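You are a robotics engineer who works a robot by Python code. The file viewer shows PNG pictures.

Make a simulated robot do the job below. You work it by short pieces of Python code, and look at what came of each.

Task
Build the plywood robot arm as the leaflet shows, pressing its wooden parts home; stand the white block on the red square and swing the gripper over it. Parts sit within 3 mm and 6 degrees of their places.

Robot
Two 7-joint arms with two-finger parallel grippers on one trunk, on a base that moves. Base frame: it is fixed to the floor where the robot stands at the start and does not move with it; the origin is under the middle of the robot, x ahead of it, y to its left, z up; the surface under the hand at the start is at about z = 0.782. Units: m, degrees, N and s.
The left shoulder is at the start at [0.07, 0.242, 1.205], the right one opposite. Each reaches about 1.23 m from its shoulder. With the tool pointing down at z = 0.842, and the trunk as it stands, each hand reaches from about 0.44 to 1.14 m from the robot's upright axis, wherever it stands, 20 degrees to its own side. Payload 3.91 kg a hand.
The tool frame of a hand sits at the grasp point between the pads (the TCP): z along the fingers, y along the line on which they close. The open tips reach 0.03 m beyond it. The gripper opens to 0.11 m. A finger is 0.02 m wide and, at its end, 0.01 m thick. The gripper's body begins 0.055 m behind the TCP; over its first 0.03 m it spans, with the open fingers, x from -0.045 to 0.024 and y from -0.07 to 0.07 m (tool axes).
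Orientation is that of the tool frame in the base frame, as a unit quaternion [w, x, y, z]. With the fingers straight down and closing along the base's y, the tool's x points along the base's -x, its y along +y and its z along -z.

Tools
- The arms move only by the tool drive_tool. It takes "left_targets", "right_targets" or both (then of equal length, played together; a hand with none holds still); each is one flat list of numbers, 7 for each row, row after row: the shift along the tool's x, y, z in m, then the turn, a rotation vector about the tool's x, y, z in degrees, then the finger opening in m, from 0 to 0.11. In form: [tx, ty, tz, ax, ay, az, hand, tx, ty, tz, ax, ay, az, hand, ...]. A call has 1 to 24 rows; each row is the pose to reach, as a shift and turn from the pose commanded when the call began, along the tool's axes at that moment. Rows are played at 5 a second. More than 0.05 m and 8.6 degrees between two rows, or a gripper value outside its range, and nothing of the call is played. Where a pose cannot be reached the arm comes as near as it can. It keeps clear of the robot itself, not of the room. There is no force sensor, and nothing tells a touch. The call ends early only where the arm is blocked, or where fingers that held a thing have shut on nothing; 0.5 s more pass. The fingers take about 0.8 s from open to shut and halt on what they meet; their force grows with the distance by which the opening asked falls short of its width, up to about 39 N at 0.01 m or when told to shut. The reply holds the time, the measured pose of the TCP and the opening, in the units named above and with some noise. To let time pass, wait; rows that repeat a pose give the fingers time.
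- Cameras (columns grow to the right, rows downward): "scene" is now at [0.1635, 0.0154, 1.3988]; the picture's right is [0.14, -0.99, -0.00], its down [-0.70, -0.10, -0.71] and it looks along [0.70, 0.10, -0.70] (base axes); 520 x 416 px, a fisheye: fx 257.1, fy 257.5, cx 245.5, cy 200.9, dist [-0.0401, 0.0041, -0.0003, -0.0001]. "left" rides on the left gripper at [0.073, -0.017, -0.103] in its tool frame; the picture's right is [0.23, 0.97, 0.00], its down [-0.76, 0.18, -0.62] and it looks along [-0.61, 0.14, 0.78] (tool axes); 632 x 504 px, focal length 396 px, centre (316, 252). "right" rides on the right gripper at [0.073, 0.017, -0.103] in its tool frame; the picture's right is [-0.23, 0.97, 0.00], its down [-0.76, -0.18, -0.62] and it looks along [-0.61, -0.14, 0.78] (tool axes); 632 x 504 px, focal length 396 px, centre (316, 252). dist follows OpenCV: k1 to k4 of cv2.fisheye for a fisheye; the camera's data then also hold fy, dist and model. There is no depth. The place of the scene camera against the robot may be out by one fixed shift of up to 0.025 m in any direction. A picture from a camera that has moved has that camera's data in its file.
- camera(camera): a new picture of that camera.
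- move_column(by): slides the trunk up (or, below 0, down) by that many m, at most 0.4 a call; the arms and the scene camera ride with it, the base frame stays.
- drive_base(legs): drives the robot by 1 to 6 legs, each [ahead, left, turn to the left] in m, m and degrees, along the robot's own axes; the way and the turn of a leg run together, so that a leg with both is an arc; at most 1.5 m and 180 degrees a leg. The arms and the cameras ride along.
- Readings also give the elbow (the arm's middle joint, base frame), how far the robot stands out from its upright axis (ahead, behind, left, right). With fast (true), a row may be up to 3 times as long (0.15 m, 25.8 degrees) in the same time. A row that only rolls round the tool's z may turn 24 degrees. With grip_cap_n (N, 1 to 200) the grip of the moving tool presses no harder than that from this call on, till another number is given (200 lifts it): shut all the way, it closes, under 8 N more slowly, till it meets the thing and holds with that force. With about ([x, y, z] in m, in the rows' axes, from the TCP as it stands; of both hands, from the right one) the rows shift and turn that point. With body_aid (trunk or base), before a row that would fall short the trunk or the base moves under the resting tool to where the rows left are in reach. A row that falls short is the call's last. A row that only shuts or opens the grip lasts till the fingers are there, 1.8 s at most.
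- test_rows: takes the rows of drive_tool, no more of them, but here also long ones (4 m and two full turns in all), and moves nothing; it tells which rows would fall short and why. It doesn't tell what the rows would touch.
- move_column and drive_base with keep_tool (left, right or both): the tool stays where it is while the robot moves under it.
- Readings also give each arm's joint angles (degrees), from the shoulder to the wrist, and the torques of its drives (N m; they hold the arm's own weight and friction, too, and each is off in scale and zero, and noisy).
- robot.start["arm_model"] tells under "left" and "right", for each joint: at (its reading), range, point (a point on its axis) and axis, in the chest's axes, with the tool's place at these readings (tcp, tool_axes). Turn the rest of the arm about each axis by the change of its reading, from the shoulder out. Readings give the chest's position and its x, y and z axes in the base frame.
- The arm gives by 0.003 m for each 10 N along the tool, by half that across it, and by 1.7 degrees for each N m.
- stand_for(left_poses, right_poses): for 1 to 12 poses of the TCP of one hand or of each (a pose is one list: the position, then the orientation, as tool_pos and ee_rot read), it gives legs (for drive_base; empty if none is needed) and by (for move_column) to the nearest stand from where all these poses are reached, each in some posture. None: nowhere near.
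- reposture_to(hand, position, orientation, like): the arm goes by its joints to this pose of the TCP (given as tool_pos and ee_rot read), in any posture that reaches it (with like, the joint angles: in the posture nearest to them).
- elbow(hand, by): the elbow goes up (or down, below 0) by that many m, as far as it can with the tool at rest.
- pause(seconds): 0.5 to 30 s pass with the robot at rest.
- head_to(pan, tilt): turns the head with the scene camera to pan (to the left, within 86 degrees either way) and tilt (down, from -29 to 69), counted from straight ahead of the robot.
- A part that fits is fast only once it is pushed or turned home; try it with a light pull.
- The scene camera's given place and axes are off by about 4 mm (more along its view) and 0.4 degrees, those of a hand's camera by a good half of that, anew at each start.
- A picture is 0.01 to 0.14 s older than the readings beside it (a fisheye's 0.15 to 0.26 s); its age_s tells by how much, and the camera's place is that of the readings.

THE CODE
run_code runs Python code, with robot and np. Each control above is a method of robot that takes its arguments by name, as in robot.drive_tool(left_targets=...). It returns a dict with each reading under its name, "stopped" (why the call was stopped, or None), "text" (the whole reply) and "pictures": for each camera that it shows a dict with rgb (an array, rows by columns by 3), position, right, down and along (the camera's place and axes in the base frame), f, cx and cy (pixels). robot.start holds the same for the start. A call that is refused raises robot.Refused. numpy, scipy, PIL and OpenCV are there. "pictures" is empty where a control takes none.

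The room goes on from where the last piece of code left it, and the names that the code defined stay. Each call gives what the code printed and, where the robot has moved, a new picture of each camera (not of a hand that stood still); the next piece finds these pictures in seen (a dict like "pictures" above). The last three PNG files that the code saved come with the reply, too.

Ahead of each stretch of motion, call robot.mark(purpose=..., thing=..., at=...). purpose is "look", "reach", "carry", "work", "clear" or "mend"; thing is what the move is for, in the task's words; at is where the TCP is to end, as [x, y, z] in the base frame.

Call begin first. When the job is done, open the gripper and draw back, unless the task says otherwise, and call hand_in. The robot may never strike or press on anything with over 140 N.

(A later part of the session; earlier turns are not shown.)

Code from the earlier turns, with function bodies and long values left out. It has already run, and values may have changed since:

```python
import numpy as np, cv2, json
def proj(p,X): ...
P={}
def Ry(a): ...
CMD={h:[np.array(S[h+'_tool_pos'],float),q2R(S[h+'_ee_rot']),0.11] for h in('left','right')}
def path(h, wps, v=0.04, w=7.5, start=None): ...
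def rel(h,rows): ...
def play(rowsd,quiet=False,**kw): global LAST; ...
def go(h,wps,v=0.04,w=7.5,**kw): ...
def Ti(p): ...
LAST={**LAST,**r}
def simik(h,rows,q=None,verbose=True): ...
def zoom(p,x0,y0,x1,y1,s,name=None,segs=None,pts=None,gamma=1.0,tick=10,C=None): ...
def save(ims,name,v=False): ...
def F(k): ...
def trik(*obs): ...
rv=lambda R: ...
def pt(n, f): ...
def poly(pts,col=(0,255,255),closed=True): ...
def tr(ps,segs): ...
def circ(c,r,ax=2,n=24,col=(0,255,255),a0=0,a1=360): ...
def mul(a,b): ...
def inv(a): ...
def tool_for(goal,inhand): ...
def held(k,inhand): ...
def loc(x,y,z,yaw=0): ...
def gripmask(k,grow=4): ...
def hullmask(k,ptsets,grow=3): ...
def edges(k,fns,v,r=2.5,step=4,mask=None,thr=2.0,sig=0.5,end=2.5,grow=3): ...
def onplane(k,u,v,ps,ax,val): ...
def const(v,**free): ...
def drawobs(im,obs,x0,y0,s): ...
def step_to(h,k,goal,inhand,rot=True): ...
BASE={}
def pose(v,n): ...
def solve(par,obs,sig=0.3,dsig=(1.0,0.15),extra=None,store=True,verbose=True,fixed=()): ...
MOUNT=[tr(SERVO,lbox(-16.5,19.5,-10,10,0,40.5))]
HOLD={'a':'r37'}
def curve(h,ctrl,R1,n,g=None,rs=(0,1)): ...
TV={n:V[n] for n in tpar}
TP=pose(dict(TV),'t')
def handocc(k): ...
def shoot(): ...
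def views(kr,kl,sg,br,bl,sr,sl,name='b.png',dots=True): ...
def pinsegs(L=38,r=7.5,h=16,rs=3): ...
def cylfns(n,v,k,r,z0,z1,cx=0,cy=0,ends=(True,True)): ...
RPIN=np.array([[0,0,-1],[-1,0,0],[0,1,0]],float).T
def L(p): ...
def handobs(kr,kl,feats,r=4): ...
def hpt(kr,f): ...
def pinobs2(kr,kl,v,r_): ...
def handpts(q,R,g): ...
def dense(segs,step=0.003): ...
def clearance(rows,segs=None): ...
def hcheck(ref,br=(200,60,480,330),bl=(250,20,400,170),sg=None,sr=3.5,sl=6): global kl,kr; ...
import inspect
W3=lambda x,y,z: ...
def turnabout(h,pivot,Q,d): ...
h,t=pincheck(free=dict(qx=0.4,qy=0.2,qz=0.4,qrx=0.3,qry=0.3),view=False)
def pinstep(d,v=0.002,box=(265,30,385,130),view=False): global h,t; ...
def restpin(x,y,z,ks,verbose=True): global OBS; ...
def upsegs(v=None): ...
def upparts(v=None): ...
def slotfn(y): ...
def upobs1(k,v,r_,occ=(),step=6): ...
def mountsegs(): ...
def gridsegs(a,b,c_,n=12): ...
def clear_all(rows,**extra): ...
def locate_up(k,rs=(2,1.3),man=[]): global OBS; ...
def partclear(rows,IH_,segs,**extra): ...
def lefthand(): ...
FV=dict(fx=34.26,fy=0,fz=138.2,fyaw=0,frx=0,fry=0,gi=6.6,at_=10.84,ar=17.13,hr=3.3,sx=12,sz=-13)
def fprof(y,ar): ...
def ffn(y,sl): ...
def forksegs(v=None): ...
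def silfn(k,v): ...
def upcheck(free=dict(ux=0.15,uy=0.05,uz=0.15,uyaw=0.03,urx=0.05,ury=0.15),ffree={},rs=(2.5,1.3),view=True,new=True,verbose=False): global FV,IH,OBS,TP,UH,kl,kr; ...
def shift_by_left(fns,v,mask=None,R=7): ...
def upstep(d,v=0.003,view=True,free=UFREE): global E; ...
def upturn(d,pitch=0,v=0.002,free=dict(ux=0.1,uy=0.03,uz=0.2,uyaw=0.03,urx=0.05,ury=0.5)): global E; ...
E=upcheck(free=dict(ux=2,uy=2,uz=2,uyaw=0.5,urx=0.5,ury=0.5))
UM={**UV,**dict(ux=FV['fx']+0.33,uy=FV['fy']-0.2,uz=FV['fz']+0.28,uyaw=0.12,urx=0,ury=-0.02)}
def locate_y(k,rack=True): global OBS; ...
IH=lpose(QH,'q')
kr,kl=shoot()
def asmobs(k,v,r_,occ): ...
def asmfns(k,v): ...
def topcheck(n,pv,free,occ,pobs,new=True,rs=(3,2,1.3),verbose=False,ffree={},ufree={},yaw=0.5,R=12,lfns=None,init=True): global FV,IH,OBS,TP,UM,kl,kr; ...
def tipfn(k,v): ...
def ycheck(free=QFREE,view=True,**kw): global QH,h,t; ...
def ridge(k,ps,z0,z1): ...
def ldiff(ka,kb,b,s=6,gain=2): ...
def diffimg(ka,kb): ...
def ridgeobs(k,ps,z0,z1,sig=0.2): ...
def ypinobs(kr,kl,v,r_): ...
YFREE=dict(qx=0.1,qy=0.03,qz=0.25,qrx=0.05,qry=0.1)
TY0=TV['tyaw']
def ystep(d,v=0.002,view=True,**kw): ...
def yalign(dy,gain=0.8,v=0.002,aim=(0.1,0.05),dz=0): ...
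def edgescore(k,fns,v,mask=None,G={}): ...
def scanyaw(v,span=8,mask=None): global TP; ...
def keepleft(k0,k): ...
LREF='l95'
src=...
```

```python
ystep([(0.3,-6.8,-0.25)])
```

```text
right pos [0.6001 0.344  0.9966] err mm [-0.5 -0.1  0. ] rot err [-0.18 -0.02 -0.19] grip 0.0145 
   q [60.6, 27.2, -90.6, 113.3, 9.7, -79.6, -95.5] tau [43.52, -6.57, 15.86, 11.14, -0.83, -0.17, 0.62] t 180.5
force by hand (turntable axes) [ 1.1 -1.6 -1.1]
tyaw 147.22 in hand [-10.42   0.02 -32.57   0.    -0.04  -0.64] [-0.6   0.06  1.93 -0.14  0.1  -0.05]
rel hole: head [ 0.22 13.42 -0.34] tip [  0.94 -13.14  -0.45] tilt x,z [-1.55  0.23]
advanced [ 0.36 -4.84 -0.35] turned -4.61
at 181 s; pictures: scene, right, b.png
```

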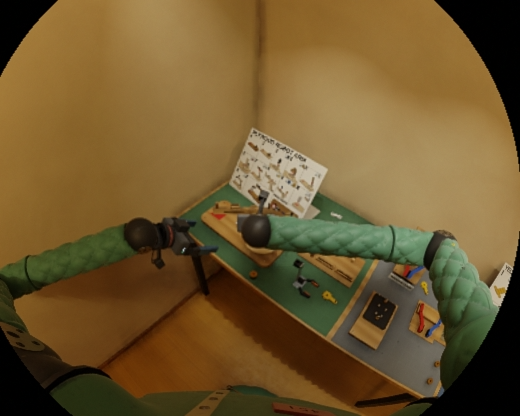

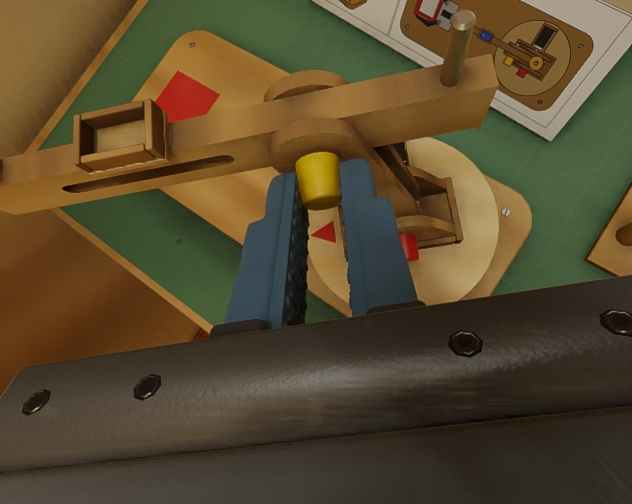

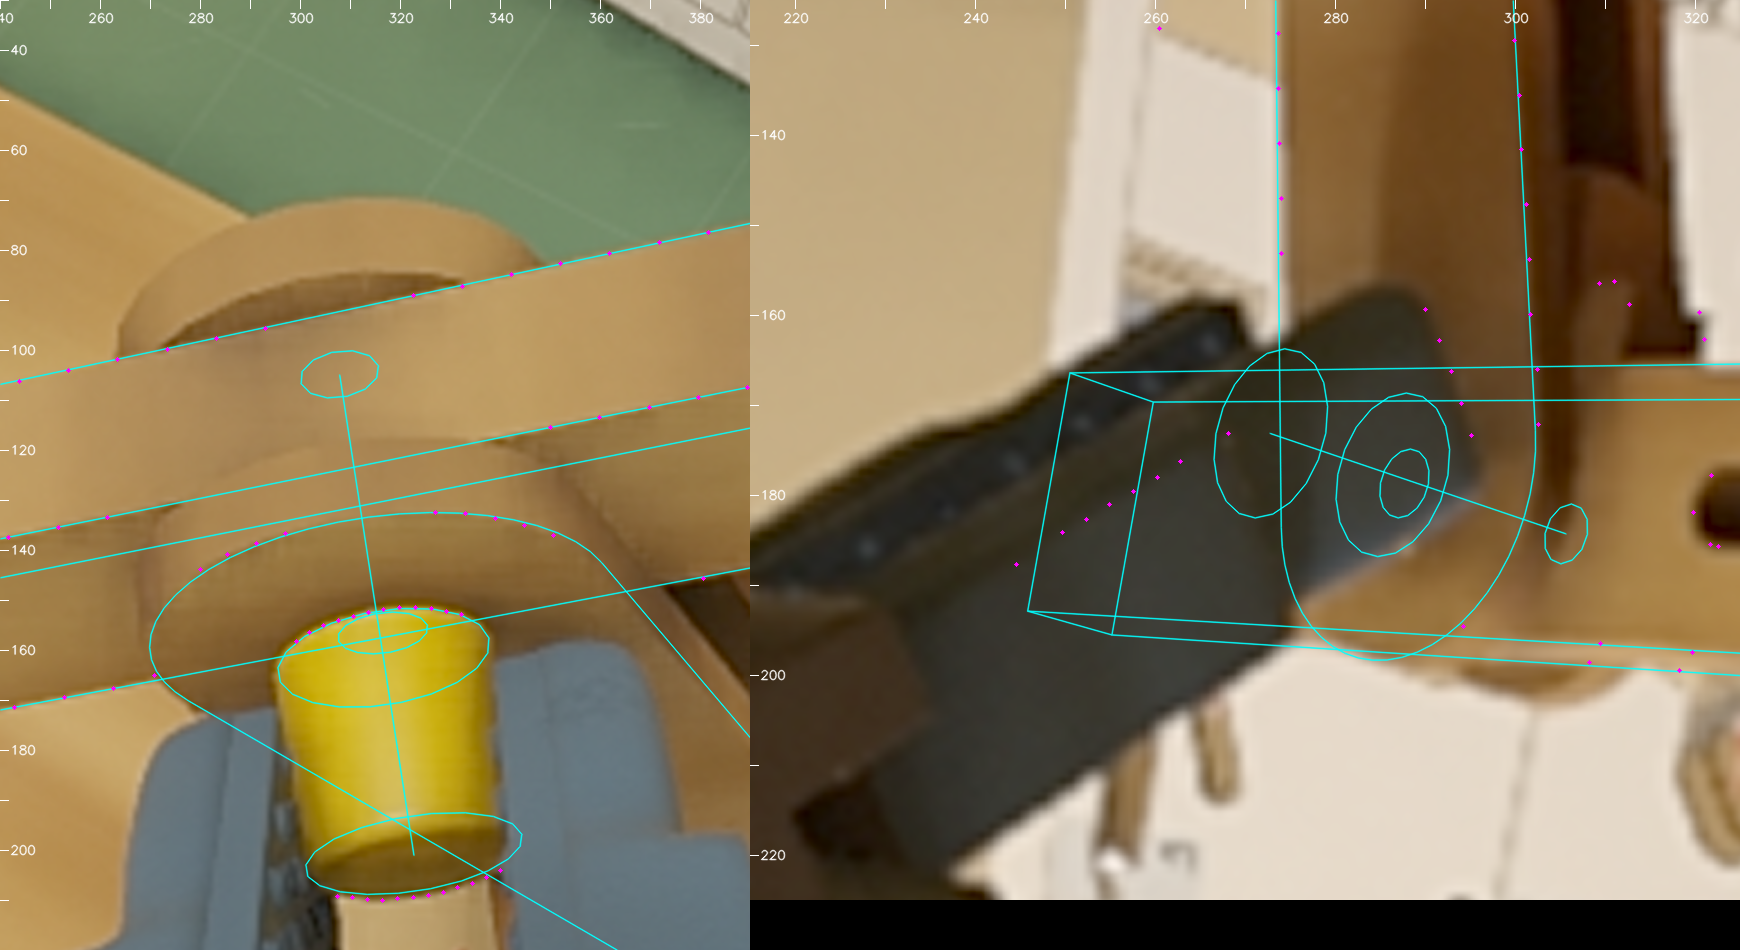

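```python
t[1]=-11; yalign(-1.9,gain=1.0,aim=(-0.1,0.0))
```

```text
mid [ 0.59 -0.22 -0.39] axis after [-0.     1.     0.002]
right pos [0.5993 0.3467 0.9971] err mm [-1.9  0.8  0.2] rot err [-0.03 -0.13 -0.18] grip 0.0145 
   q [60.4, 26.7, -90.4, 113.0, 9.3, -80.8, -94.8] tau [45.16, -4.48, 16.39, 11.74, -1.35, -0.22, 0.59] t 181.2
force by hand (turntable axes) [ 0.2 -2.3  1.1]
tyaw 146.88 in hand [-10.4    0.03 -32.52   0.    -0.04  -0.65] [ 0.31  0.49  1.68  0.05  0.08 -0.02]
rel hole: head [ 0.25 11.53  0.31] tip [  0.54 -15.03   0.35] tilt x,z [-0.64 -0.1 ]
advanced [ 0.03 -1.88  0.65] turned -4.94
at 181 s; pictures: scene, b.png
```

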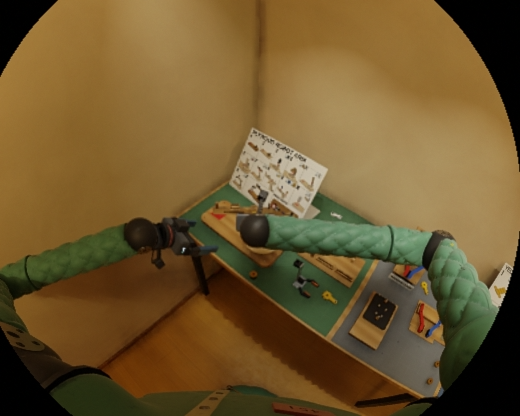

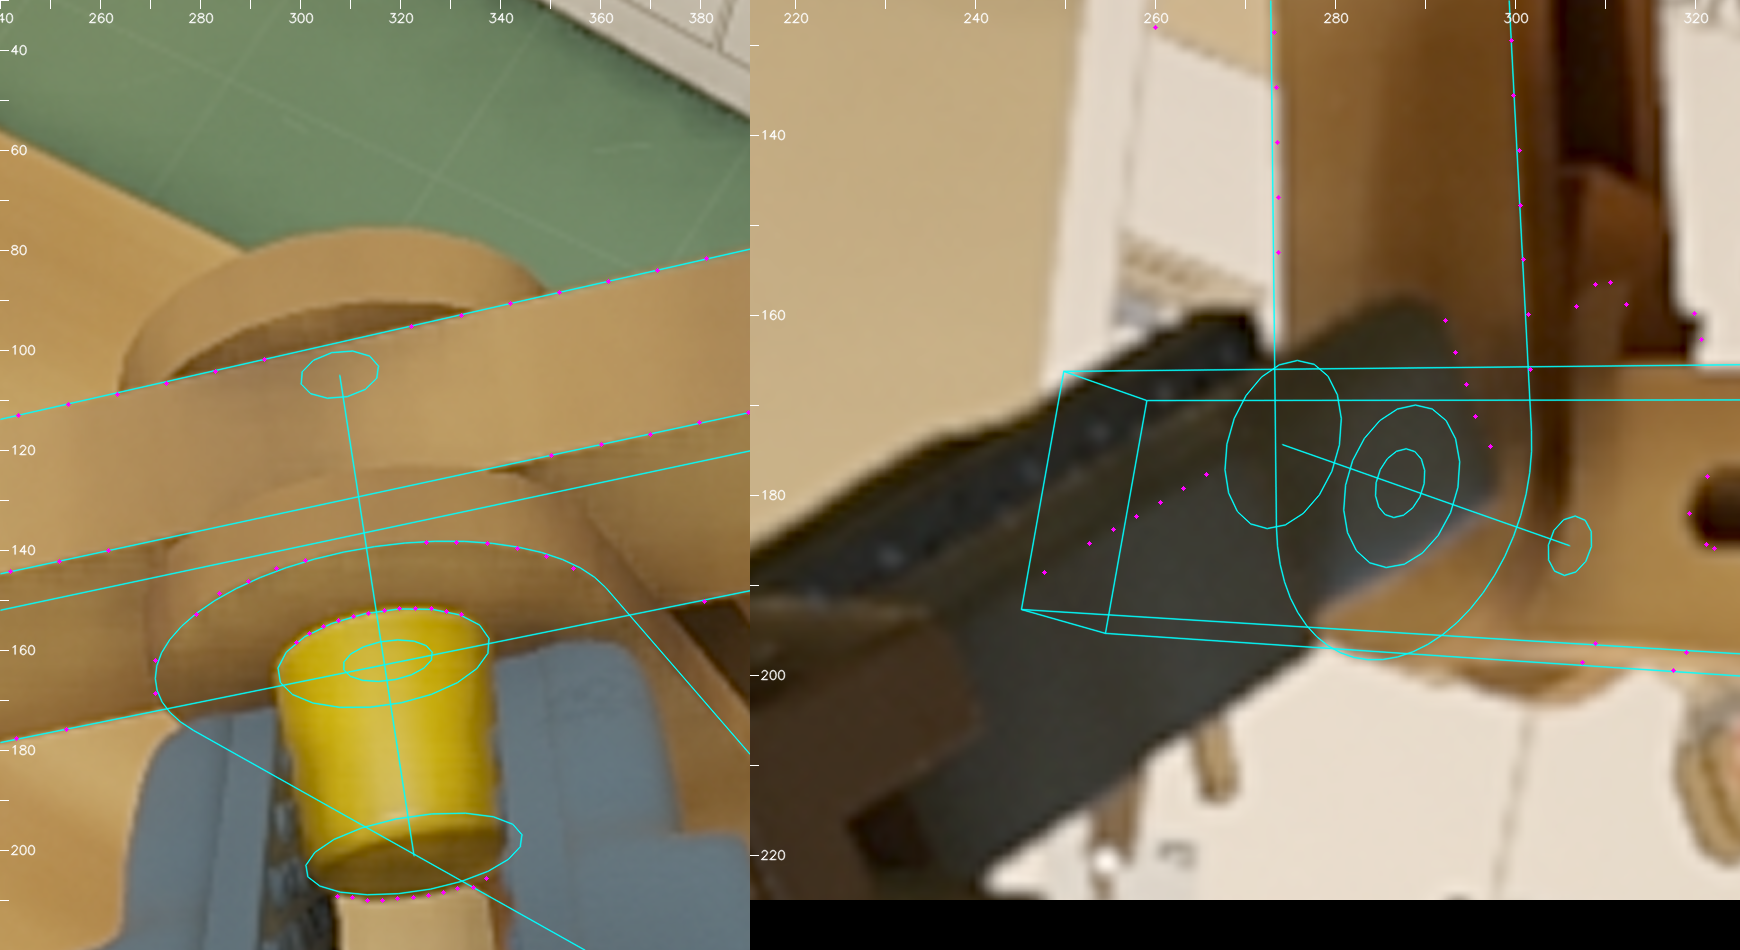

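```python
X,res=trik(('r14',53.5,199),('r67',612.5,150),('r91',523,191.5),('r93',507.5,138.5)); print(X,res)
HOLD.clear()
BV=dict(bx=X[0]*1000,by=X[1]*1000,bz=782.,byaw=0,br=14.5,bh=X[2]*1000-782,bi_=3.4)
BHOLE=pt('b','circ((0,0,bh),bi_,2,14)'); BTOP=pt('b','circ((0,0,bh),br,2,36)')
def wobs(k,v,r_,mask=None,grow=3): return edges(k,cylfns('b',v,k,'br',0,'bh',ends=(True,False))+[BTOP],dict(v),r=r_,step=3,thr=6,sig=0.4,mask=mask,grow=grow)+edges(k,[BHOLE],dict(v),r=min(r_,2),step=2,end=0.5,thr=6,sig=0.3,mask=mask,grow=grow)
v=dict(BV)
for r_ in(4,2.5,1.5):
    OBS=sum([wobs(k,v,r_) for k in('r14','r67','r63','r90','r91','r93')],[])
    v=solve(const(v,bx=3,by=3,bz=0.5,br=2,bh=3,bi_=0.5),OBS,dsig=(0.5,0.07),store=False,verbose=r_<2)
BV=v; WP=pose(dict(BV),'b')
def wsegs(v=None):
    v=v or BV; return poly(circ((0,0,0),v['br'],2,24))+poly(circ((0,0,v['bh']),v['br'],2,24))+poly(circ((0,0,v['bh']),v['bi_'],2,12))
save([drawobs(zoom(k,*b,s_,segs=tr(WP,wsegs()),gamma=0.6),[o for o in OBS if o[0]==k],*b[:2],s_) for k,b,s_ in(('r14',(25,160,95,225),8),('r63',(555,80,632,160),7),('r91',(495,150,555,210),9))],'a.png')
print(Ti(WP[0]), L(WP[0]))
```

```text
[0.5516 0.2626 0.8053] [[-2.6, 0.3], [0.1, -4.3], [2.0, 1.0], [-1.5, -0.0]]
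bx=549.54±0.78, by=259.88±0.36, bz=779.03±0.59, br=12.83±0.06, bh=21.47±0.19, bi_=3.45±0.09 | n 139 rms px 0.60
  large: 11 [(7, 'r14', 44.7, 183.1, [-2.0]), (58, 'r63', 570.2, 97.5, [-1.6]), (61, 'r63', 562.5, 110.7, [1.5]), (63, 'r63', 626.5, 106.3, [-1.7]), (76, 'r90', 513.8, 136.9, [1.3]), (77, 'r90', 495.9, 143.4, [-1.3]), (87, 'r90', 511.3, 169.2, [1.5]), (132, 'r93', 506.1, 138.1, [1.8])]
   r14 [ 0.02 -1.24 -0.28 -0.08 -0.02  0.06]
   r63 [ 0.14  0.47  0.17  0.02  0.   -0.03]
   r67 [ 0.06 -0.05 -0.09 -0.01 -0.01  0.  ]
   r90 [ 0.05  0.55  0.45  0.04  0.05 -0.06]
   r91 [-0.12 -0.21  0.02 -0.01  0.01  0.03]
   r93 [-0.15  0.06  0.61  0.02  0.07  0.  ]
[0.6004 0.0952 0.779 ] [ 29. 142. -67.]
at 181 s; pictures: a.png
```

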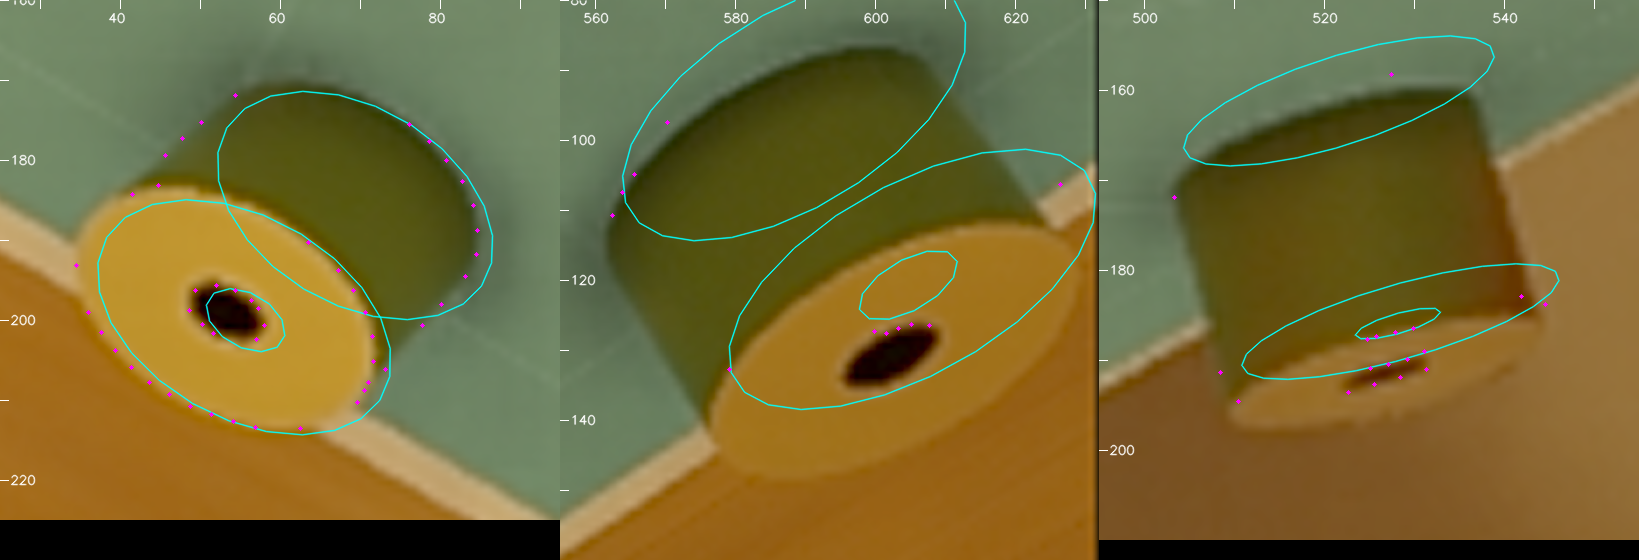

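```python
X,res=trik(('r14',53.25,198.9),('r63',602.3,130.9),('r91',527.1,191.4)); print(X,res)
v=dict(bx=X[0]*1000,by=X[1]*1000,bz=X[2]*1000-21.5,byaw=0,br=13,bh=21.5,bi_=3.4)
for r_ in(3,2,1.5):
    OBS=sum([wobs(k,v,r_) for k in('r14','r67','r63','r90','r91','r93')],[])
    v=solve(const(v,bx=3,by=3,bz=1,br=2,bh=3,bi_=0.5),OBS,dsig=(0.5,0.07),store=False,verbose=r_<2)
BV=v; WP=pose(dict(BV),'b')
save([drawobs(zoom(k,*b,s_,segs=tr(WP,wsegs()),gamma=0.6),[o for o in OBS if o[0]==k],*b[:2],s_) for k,b,s_ in(('r14',(25,160,95,225),8),('r63',(555,80,632,160),7),('r91',(495,150,555,210),9))],'a.png')
print(Ti(WP[0]), L(WP[0]))
save([zoom('r8',0,0,632,504,1.5,gamma=0.65),zoom('r9',440,220,632,330,4.5,gamma=0.65)],'b.png')
```

```text
[0.5502 0.2622 0.8046] [[-2.5, 1.2], [0.8, -3.6], [-0.9, 0.3]]
bx=547.79±0.77, by=260.02±0.35, bz=777.04±0.57, br=12.93±0.06, bh=22.04±0.15, bi_=3.30±0.08 | n 146 rms px 0.58
  large: 10 [(66, 'r67', 608.4, 155.9, [-1.9]), (67, 'r67', 616.9, 153.0, [-1.7]), (74, 'r63', 563.9, 107.3, [-1.3]), (80, 'r63', 616.9, 102.7, [1.7]), (88, 'r90', 503.2, 171.6, [-1.4]), (90, 'r90', 511.9, 169.2, [-1.3]), (98, 'r91', 542.5, 165.8, [-1.8]), (102, 'r91', 537.2, 154.5, [1.3])]
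   r14 [-0.13 -1.12 -0.08 -0.06 -0.02  0.06]
   r63 [ 0.15  0.38  0.06  0.02 -0.   -0.02]
   r67 [ 0.15  0.12 -0.16  0.01 -0.01 -0.01]
   r90 [ 0.12  0.44  0.26  0.03  0.03 -0.06]
   r91 [-0.14  0.01 -0.12 -0.01 -0.    0.01]
   r93 [-0.13 -0.21  0.45  0.    0.05  0.03]
[0.5988 0.0958 0.777 ] [ 31. 142. -69.]
at 181 s; pictures: a.png, b.png
```

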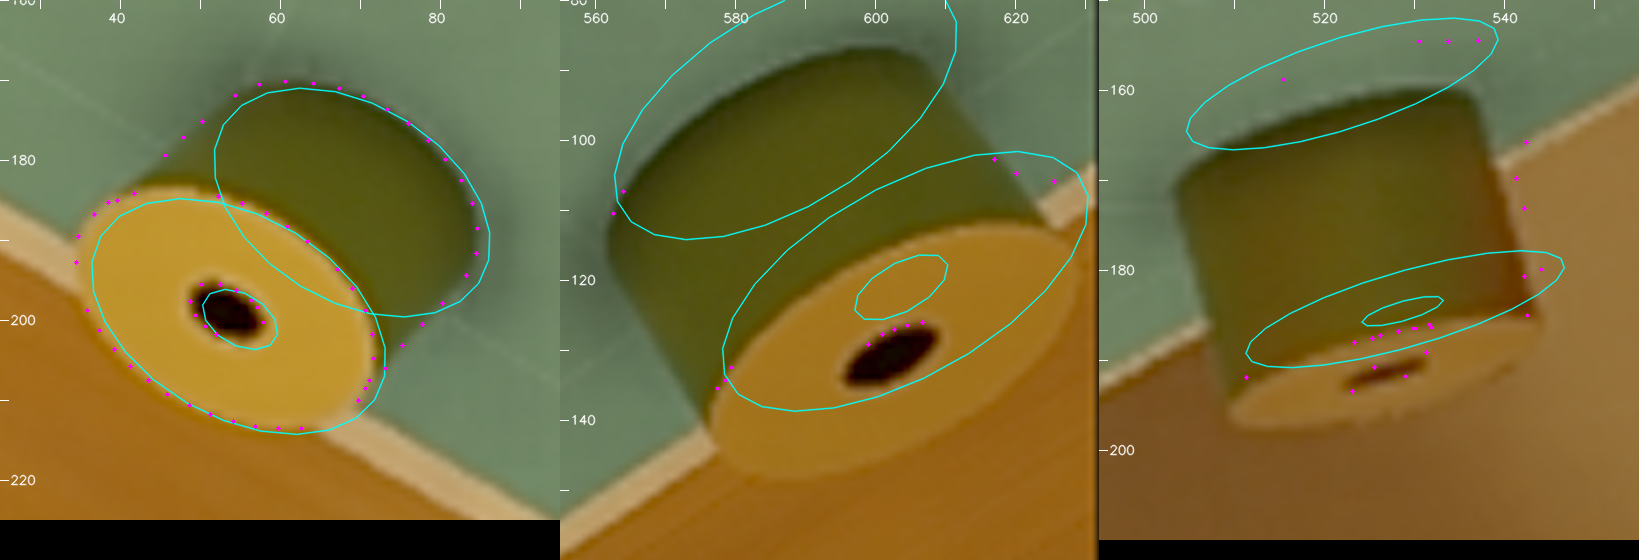

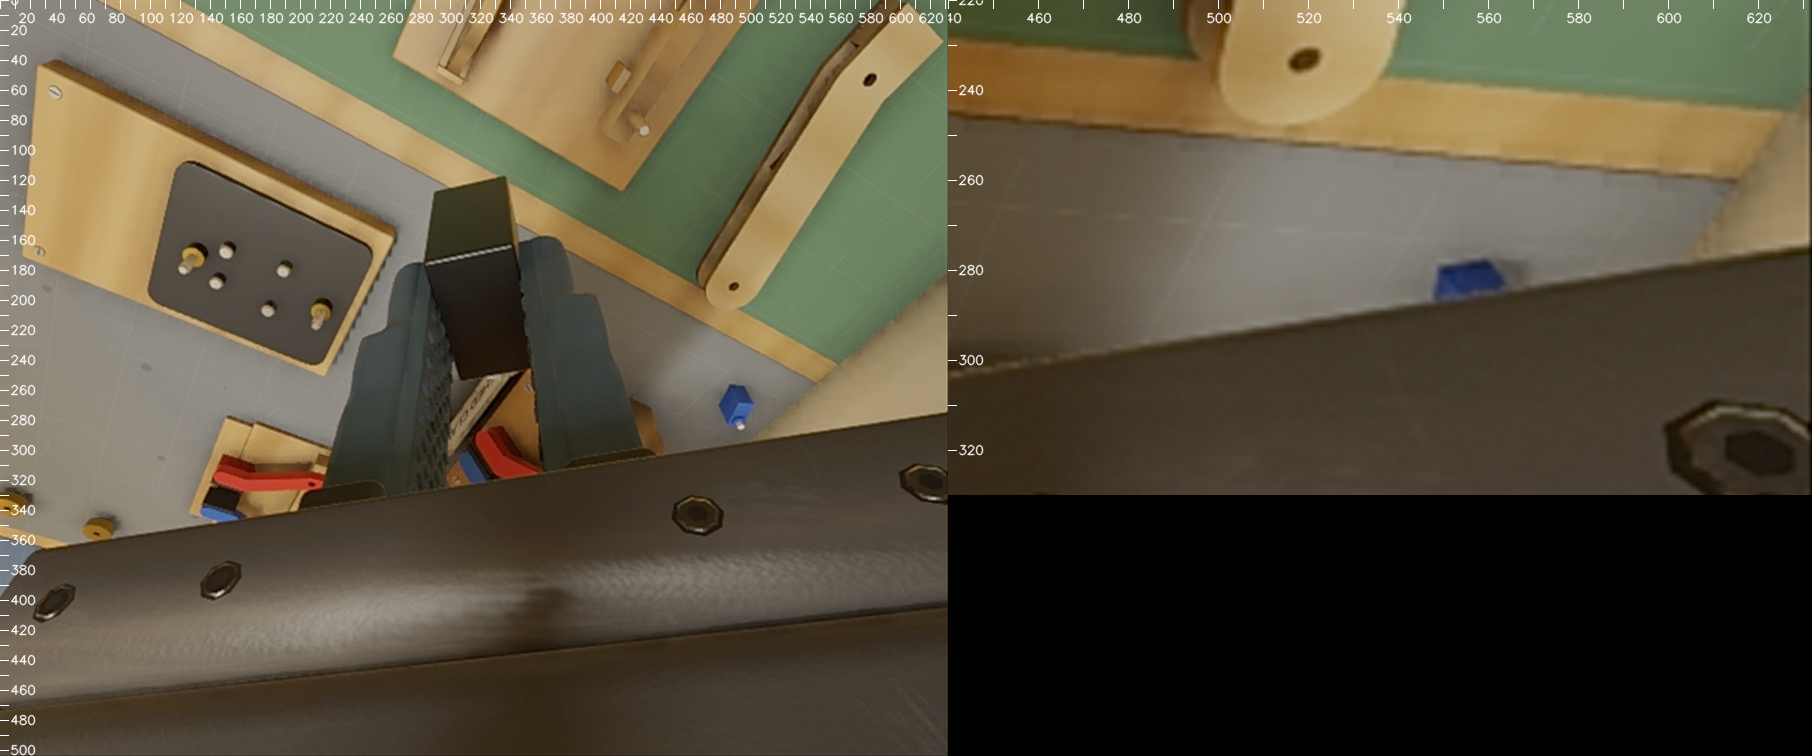

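```python
BV.update(bx=551,by=262,bz=782.5,br=13,bh=22,byaw=TV['tyaw']+90); WP=pose(dict(BV),'b')
def inhand_tilt(tilt,tip):
    Rp=Ry(tilt); return ((np.array([0,0,-30.])-Rp@np.array(tip,float))/1000,Rp)
IHw=inhand_tilt(-29,(-2.2,0,8.5))
pg,Rg=tool_for(WP,IHw); pre=pg+[0,0,0.035]
MOUNT.append(tr((np.array([FV['fx'],11.5,FV['fz']])/1000,RPIN),pinsegs(26.5,7.8,15.2)))
c,R,_=CMD['right']; c1=c+TP[1]@np.array([0,0.7,0])/1000; back=c1+TP[1]@[0,.026,.008]
rows=[(c1,R,0.0),(c1,R,0.03)]+path('right',[(back,R,0.032)],v=0.014,start=(c1,R,0.03))
sv=CMD['right']; CMD['right']=list(rows[-1])
rows+=curve('right',[back+TP[1]@[0,0.05,0.0],pre+[0,0,0.07],pre],Rg,9,g=0.046); CMD['right']=sv
clear_all(rows,left=lefthand(),w=tr(WP,wsegs()),disc=tr(TP,poly(circ((0,0,-12),68)))); simik('right',rows)
print([round(np.linalg.norm(a[0]-b[0])*1000) for a,b in zip(rows,rows[1:])])
r=robot.test_rows(right_targets=rel('right',rows)); print(r['text'])
if 'every row' in r['text'] and min(clearance(rows[3:],lefthand()+mountsegs()))>10:
    robot.mark(purpose='clear',thing='yellow pin',at=[float(x) for x in back])
    play({'right':rows[:4]},quiet=True)
    robot.mark(purpose='reach',thing='brass weight',at=[float(x) for x in pg])
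    play({'right':rows[4:]})
    kr,kl=shoot(); keepleft(LREF,kl)
    save([zoom(kr,150,0,500,330,2.5,gamma=0.65,segs=tr(WP,wsegs())),zoom(kl,220,0,480,260,3.6,gamma=0.65,segs=mountsegs())],'a.png')
```

```text
gp [134, 134, 135, 138, 138, 136, 131, 124, 113, 104, 97, 84, 74]
tubes [206, 202, 204, 208, 207, 205, 202, 197, 191, 186, 183, 182, 182]
leaf [232, 223, 234, 244, 253, 258, 261, 260, 257, 252, 245, 239, 233]
mount [2, 2, 8, 15, 30, 44, 60, 76, 91, 87, 88, 90, 85]
left [39, 39, 35, 34, 31, 33, 33, 33, 33, 34, 39, 49, 63]
w [193, 193, 192, 190, 180, 167, 151, 132, 111, 89, 65, 42, 20]
disc [137, 136, 140, 144, 140, 132, 122, 110, 97, 84, 71, 62, 60]
right end q [ 52.  27. -93. 112.  22. -81. -95.] elbow(T) [ 0.7515 -0.4135  1.0982] max elbow v -0.384310684265049 min elbow z 1.098237110841707 max err 1.7079425276237444e-05
[0, 14, 14, 16, 17, 18, 20, 22, 23, 24, 24, 24]
every row is in reach
right pos [0.5449 0.2511 0.8521] err mm [ 0.6 -0.6 -0.1] rot err [-0.02 -0.25 -0.05] grip 0.0443 
   q [51.8, 27.3, -93.2, 111.6, 20.9, -80.6, -95.0] tau [39.18, -4.13, 14.46, 15.35, -0.78, -0.57, 0.56] t 184.9
at 185 s; pictures: scene, right, a.png
```

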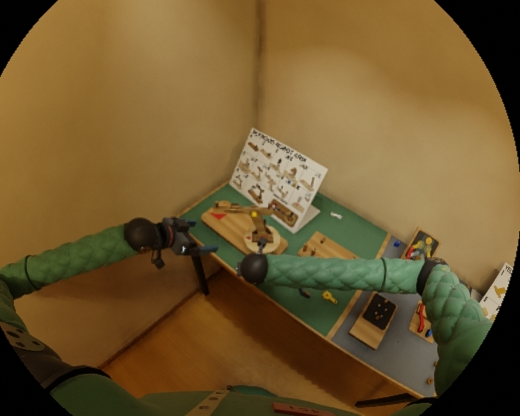

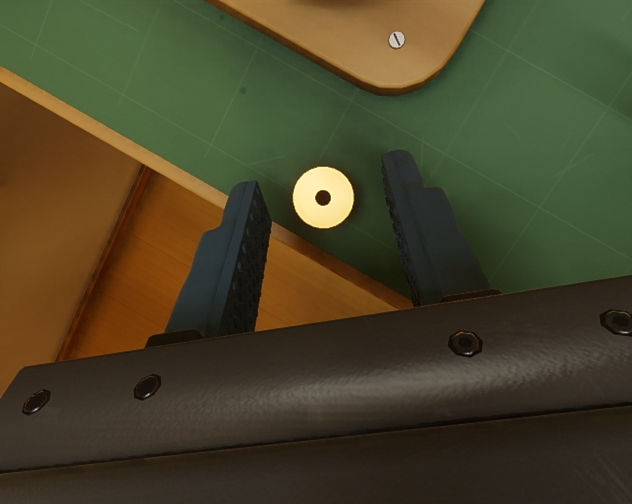

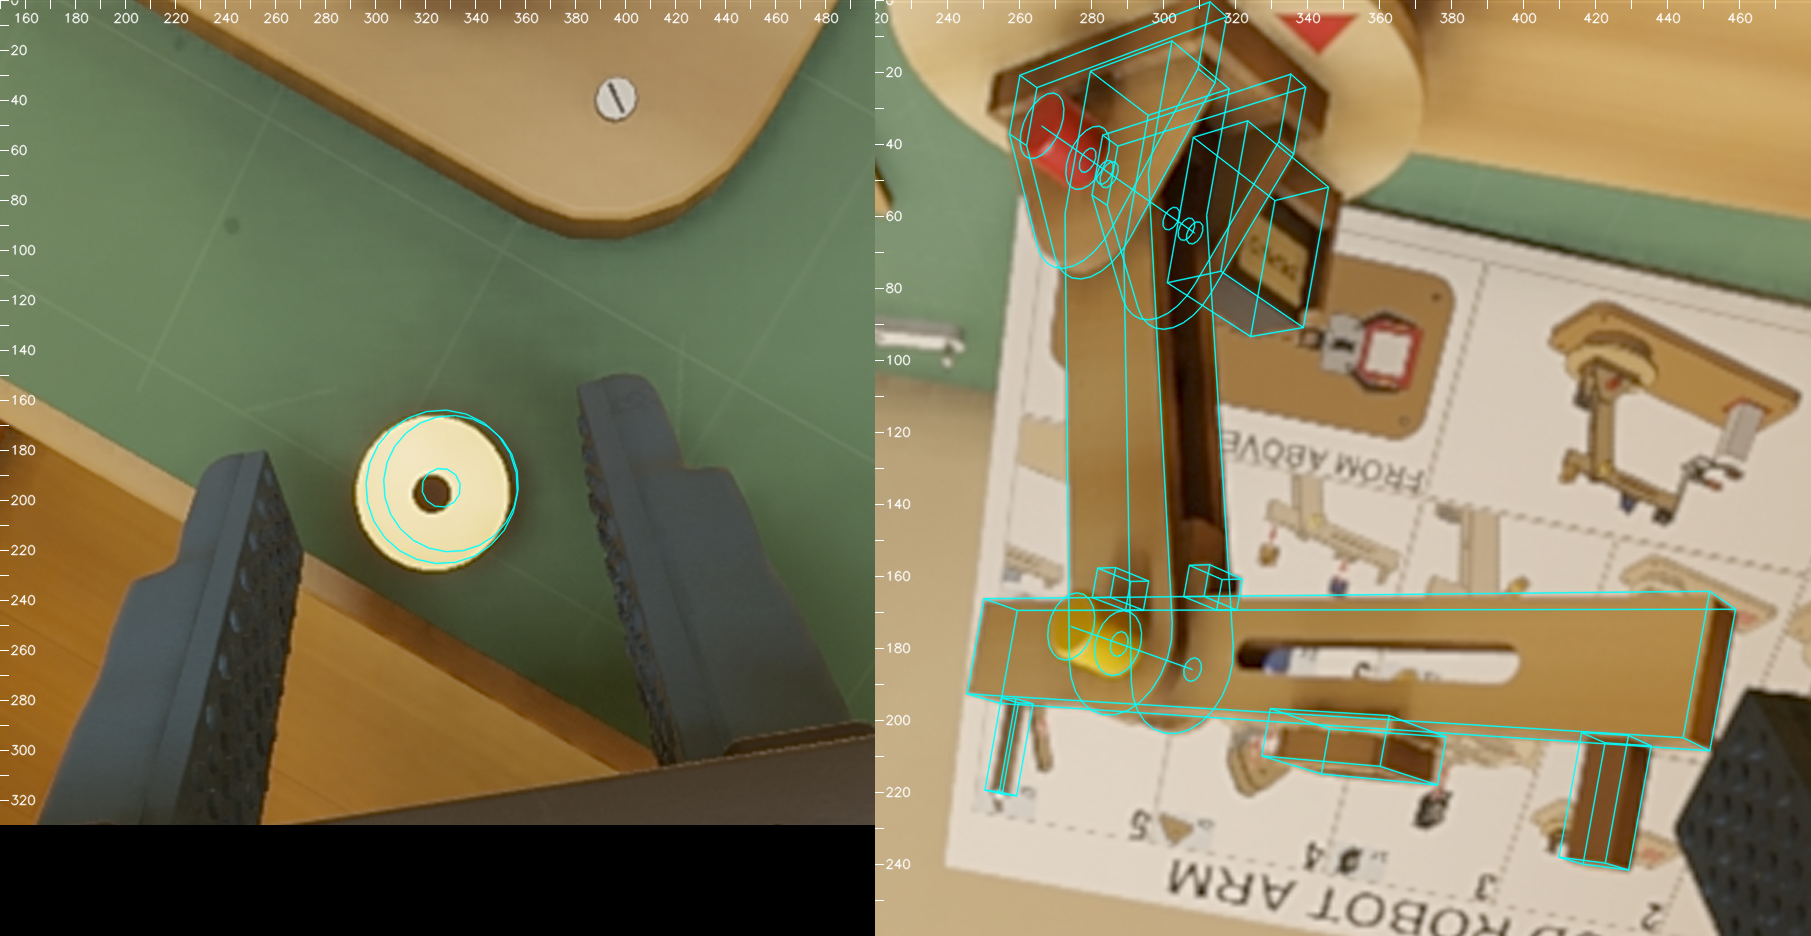

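```python
KL_Y=kl
v=dict(BV); X=onplane(kr,322.8,197.5,(np.zeros(3),np.eye(3)),2,BV['bz']+BV['bh']); v.update(bx=X[0],by=X[1])
for r_ in(2.5,1.5):
    OBS=edges(kr,[BTOP,BHOLE],dict(v),r=r_,step=3,thr=10,sig=0.3)
    v=solve(const(v,bx=3,by=3,br=0.3,bi_=0.3),OBS,fixed=(kr,),verbose=r_<2)
WP=pose(dict(v),'b'); KW0=kr
p,R=step_to('right',kr,WP,IHw,rot=False); print((p-pg)*1000)
go('right',[(p+[0,0,0.008],R,0.04,0.014),(p,R,0.036,0.008),(p,R,0.0)]); tau0=np.array(LAST['right_joint torques'])
kr,kl=shoot()
save([zoom(kr,220,80,440,280,4,gamma=0.65,segs=tr(held(kr,IHw),wsegs()))],'a.png')
```

```text
bx=549.15±0.02, by=262.34±0.02, br=13.08±0.02, bi_=3.37±0.03 | n 78 rms px 0.09
[-2.6574  0.683   0.9798]
right pos [0.5423 0.2514 0.8189] err mm [ 0.7 -0.9  0.7] rot err [-0.18 -0.18 -0.11] grip 0.0243 
   q [50.1, 26.5, -94.1, 108.6, 19.2, -78.2, -94.6] tau [38.64, -4.04, 13.57, 15.41, -0.69, -0.22, 0.66] t 186.5
at 187 s; pictures: scene, right, a.png
```

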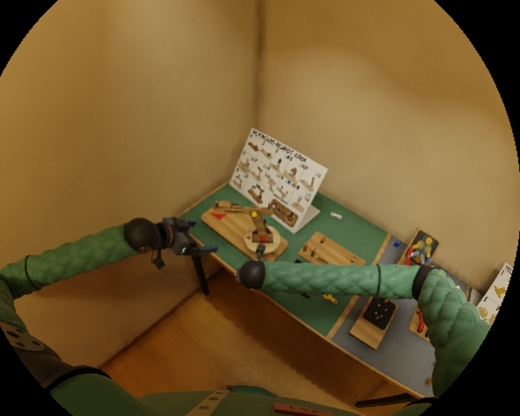

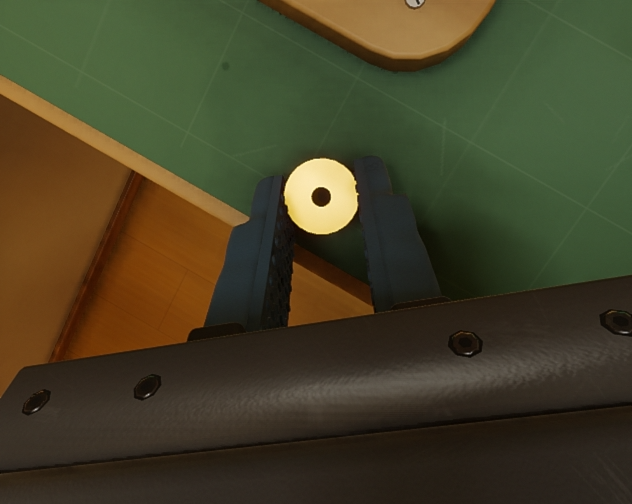

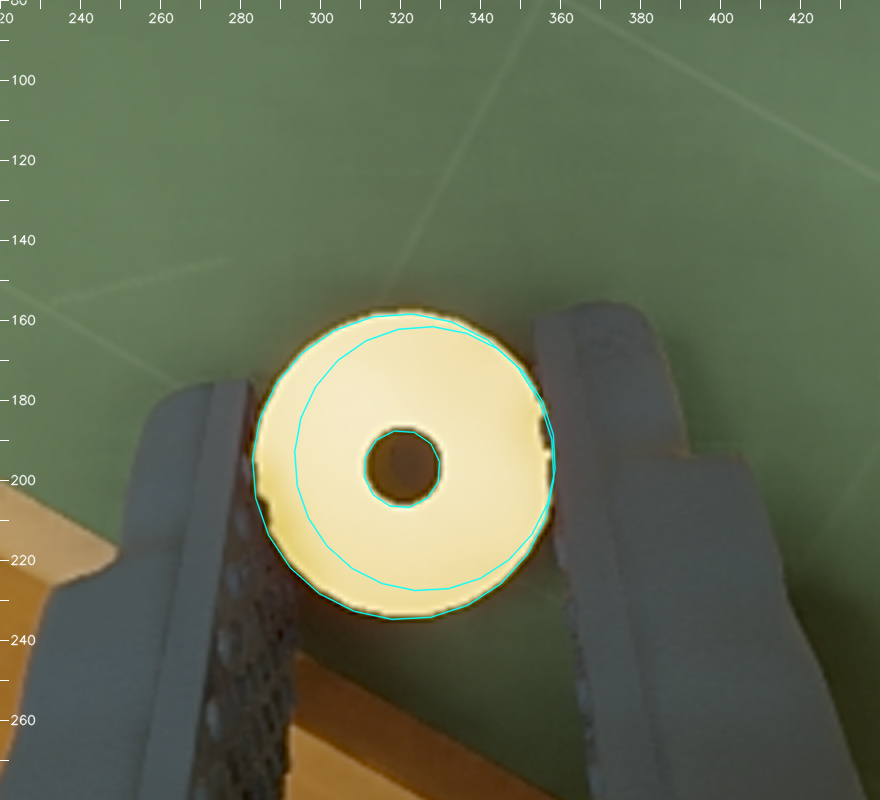

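```python
UPW=lambda: pose({**TV,**UM},'u')
def wgoal(z): return mul(UPW(),loc(UM['wp'],0,UM['wz_']+z,90))
p1,R1=tool_for(wgoal(6),IHw); c=CMD['right'][0]
rows=curve('right',[c+[0,0,0.12],p1+TP[1]@np.array([-0.02,0.07,0.075]),p1+[0,0,0.006]],R1,12)+[(p1,R1,0.0)]
clear_all(rows,left=lefthand()); partclear(rows,IHw,wsegs()); print([round(np.linalg.norm(a[0]-b[0])*1000) for a,b in zip(rows,rows[1:])])
r=robot.test_rows(right_targets=rel('right',rows)); print(r['text'])
if 'every row' in r['text'] and min(clearance(rows,lefthand()+mountsegs()))>10:
    robot.mark(purpose='carry',thing='brass weight',at=[float(x) for x in p1-[0,0,0.031]])
    play({'right':rows}); tau0=np.array(LAST['right_joint torques'])
    kr,kl=shoot(); keepleft(LREF,kl); OBS=[]
    views(kr,kl,tr(held(kr,IHw),wsegs())+tr(UPW(),upsegs()),(100,80,440,330),(200,170,310,280),3,7.5)
```

```text
gp [74, 85, 101, 120, 129, 145, 163, 182, 198, 209, 215, 216, 212]
tubes [183, 192, 195, 197, 203, 212, 221, 229, 236, 239, 237, 230, 225]
leaf [248, 251, 256, 262, 266, 267, 265, 261, 254, 245, 232, 217, 214]
mount [84, 83, 87, 94, 73, 61, 58, 56, 49, 44, 35, 16, 11]
left [64, 47, 42, 47, 55, 64, 83, 104, 122, 135, 142, 144, 141]
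part-gp [127, 123, 119, 118, 126, 142, 160, 178, 194, 205, 211, 212, 208]
part-tubes [204, 198, 193, 193, 197, 204, 214, 223, 230, 234, 233, 226, 221]
part-leaf [247, 249, 253, 258, 261, 262, 261, 257, 250, 240, 228, 213, 210]
part-mount [97, 90, 84, 86, 71, 61, 54, 52, 40, 32, 24, 15, 11]
[34, 35, 36, 35, 33, 30, 26, 22, 18, 17, 21, 6]
every row is in reach
right pos [0.6555 0.3448 1.0628] err mm [-0.5 -0.5 -0.5] rot err [-0.19 -0.2  -0.23] grip 0.0242 
   q [66.5, 29.3, -81.6, 110.3, 41.5, -84.9, -107.1] tau [48.23, -4.42, 17.92, 9.87, -0.76, -0.11, 0.62] t 189.6
at 190 s; pictures: scene, right, b.png
```

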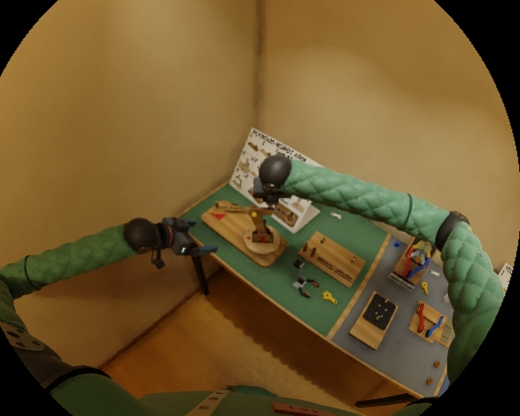

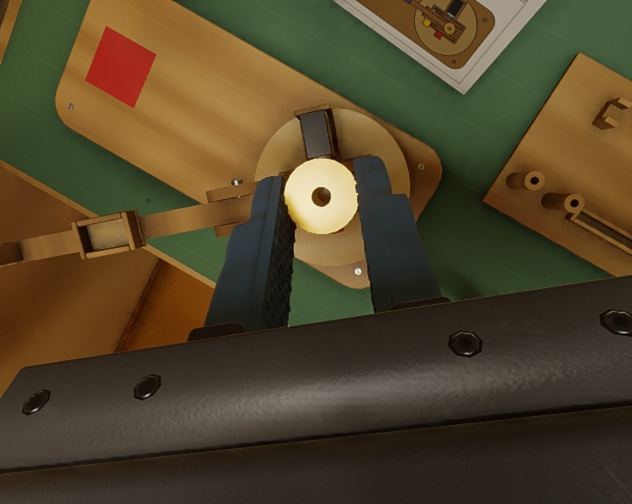

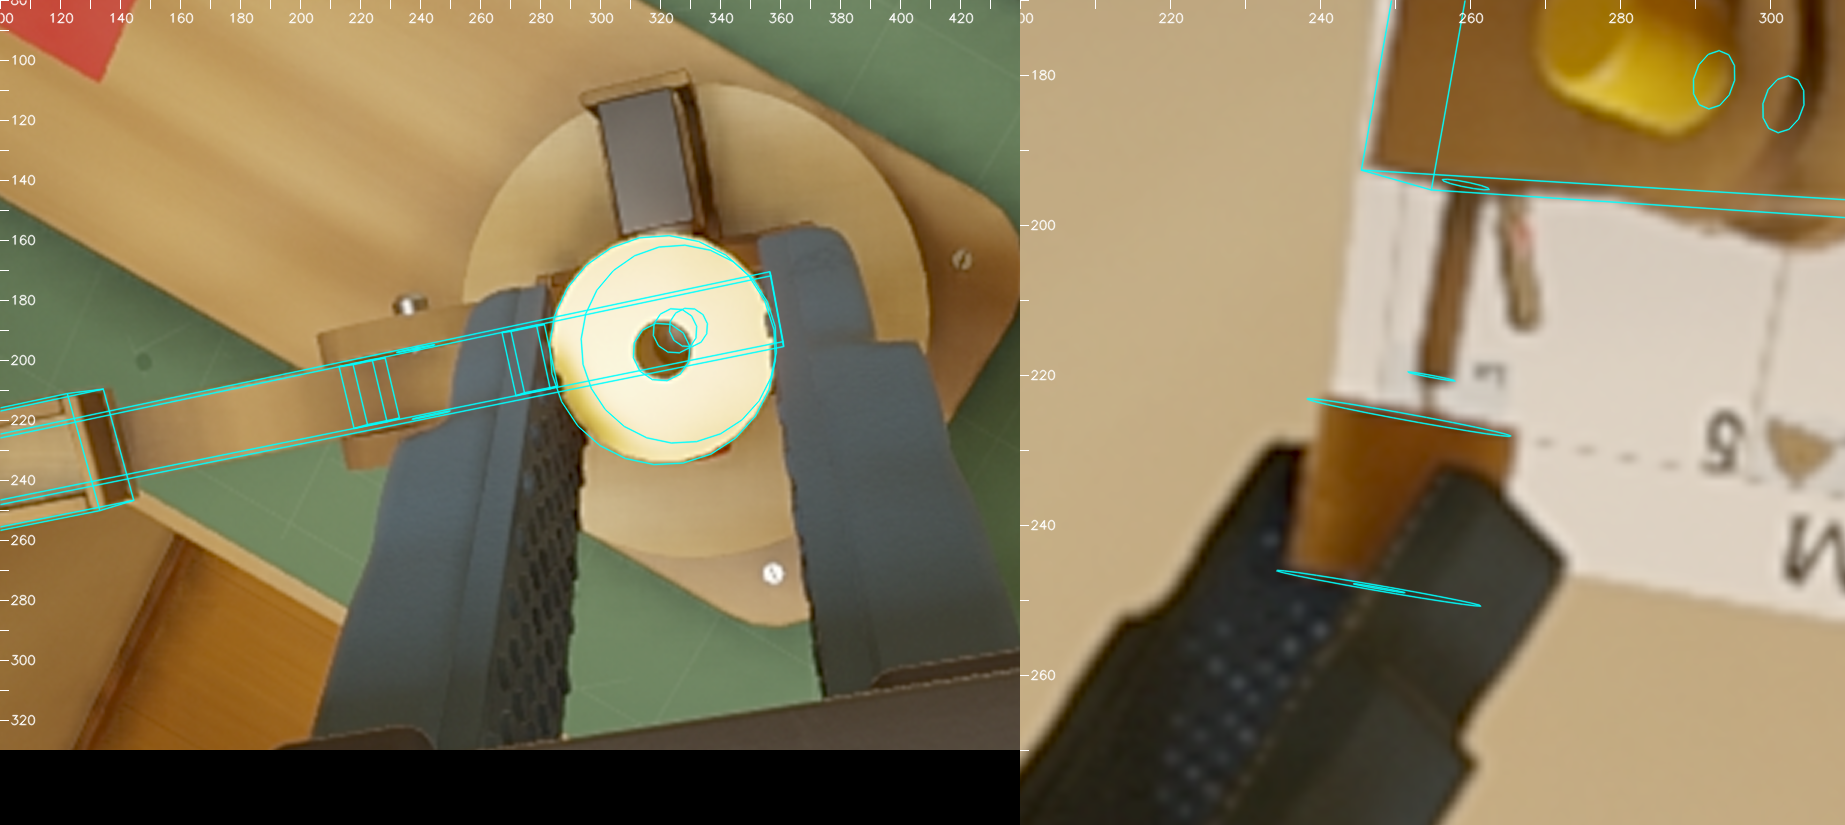

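```python
BASE['b']=Ry(-29)
BH={**BV,**dict(bx=IHw[0][0]*1000,by=IHw[0][1]*1000,bz=IHw[0][2]*1000,byaw=0,brx=0,bry=0,br2=12.6)}
def wpobs(kr,kl,v,r_):
    g=P[kr]['grip']; o=edges(kr,[BTOP,BHOLE],dict(v),r=min(r_,2),step=3,thr=10,sig=0.3,grow=1)
    hm=handocc(kr); near=[hm[1],hm[3]] if np.linalg.norm(hm[1].mean(0)-F(kl)['position'])<np.linalg.norm(hm[0].mean(0)-F(kl)['position']) else [hm[0],hm[2]]
    return o+edges(kl,cylfns('b',v,kl,'br2',0,'bh'),dict(v),r=r_,step=1.5,end=1.2,thr=6,sig=0.25,mask=hullmask(kl,near,0))
def wcheck(free=dict(bx=0.1,by=0.1,bz=0.15,brx=0.1,bry=0.2),view=True,**kw):
    global BH,E
    BH=topcheck('b',BH,free,[wsegs()],wpobs,**kw); E=mul(inv(mul(UPW(),loc(UM['wp'],0,UM['wz_']))),held(kr,IH)); print('weight bottom rel pin top',np.round(E[0]*1000,2),'lean x,y',np.round(np.degrees(E[1][:2,2]),2))
    if view: views(kr,kl,tr(held(kr,IH),wsegs()+poly(circ((0,0,0),3.4,2,16)))+tr(UPW(),upsegs()),(190,130,380,260),(220,190,290,265),5,11)
wcheck(free=dict(bx=1,by=0.3,bz=1,brx=0.3,bry=0.7,br=0.3,br2=0.3,bh=0.5,bi_=0.2),new=False,verbose=True,ufree=dict(wp=0.3,wz_=0.3))
zoom(kr,300,175,345,220,16,'a.png',gamma=0.5)
```

```text
tyaw=146.30±0.06, bx=6.31±0.11, by=0.09±0.09, bz=-37.77±0.18, wp=-47.96±0.22, wz_=38.23±0.29, br=13.03±0.03, bh=21.99±0.15, bi_=3.40±0.03, brx=0.00±0.24, bry=0.61±0.17, br2=12.85±0.09 | n 413 rms px 0.30
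   l107 [-0.64  0.69  1.21 -0.05  0.11  0.07]
   r107 [ 0.18  0.74  0.67  0.01  0.11 -0.06]
tyaw 146.30 in hand [  6.31   0.09 -37.77   0.     0.     0.61] [ 0.18  0.74  0.67  0.01  0.11 -0.06]
weight bottom rel pin top [-0.1   0.78  4.54] lean x,y [0.07 0.56]
at 190 s; pictures: b.png, a.png
```

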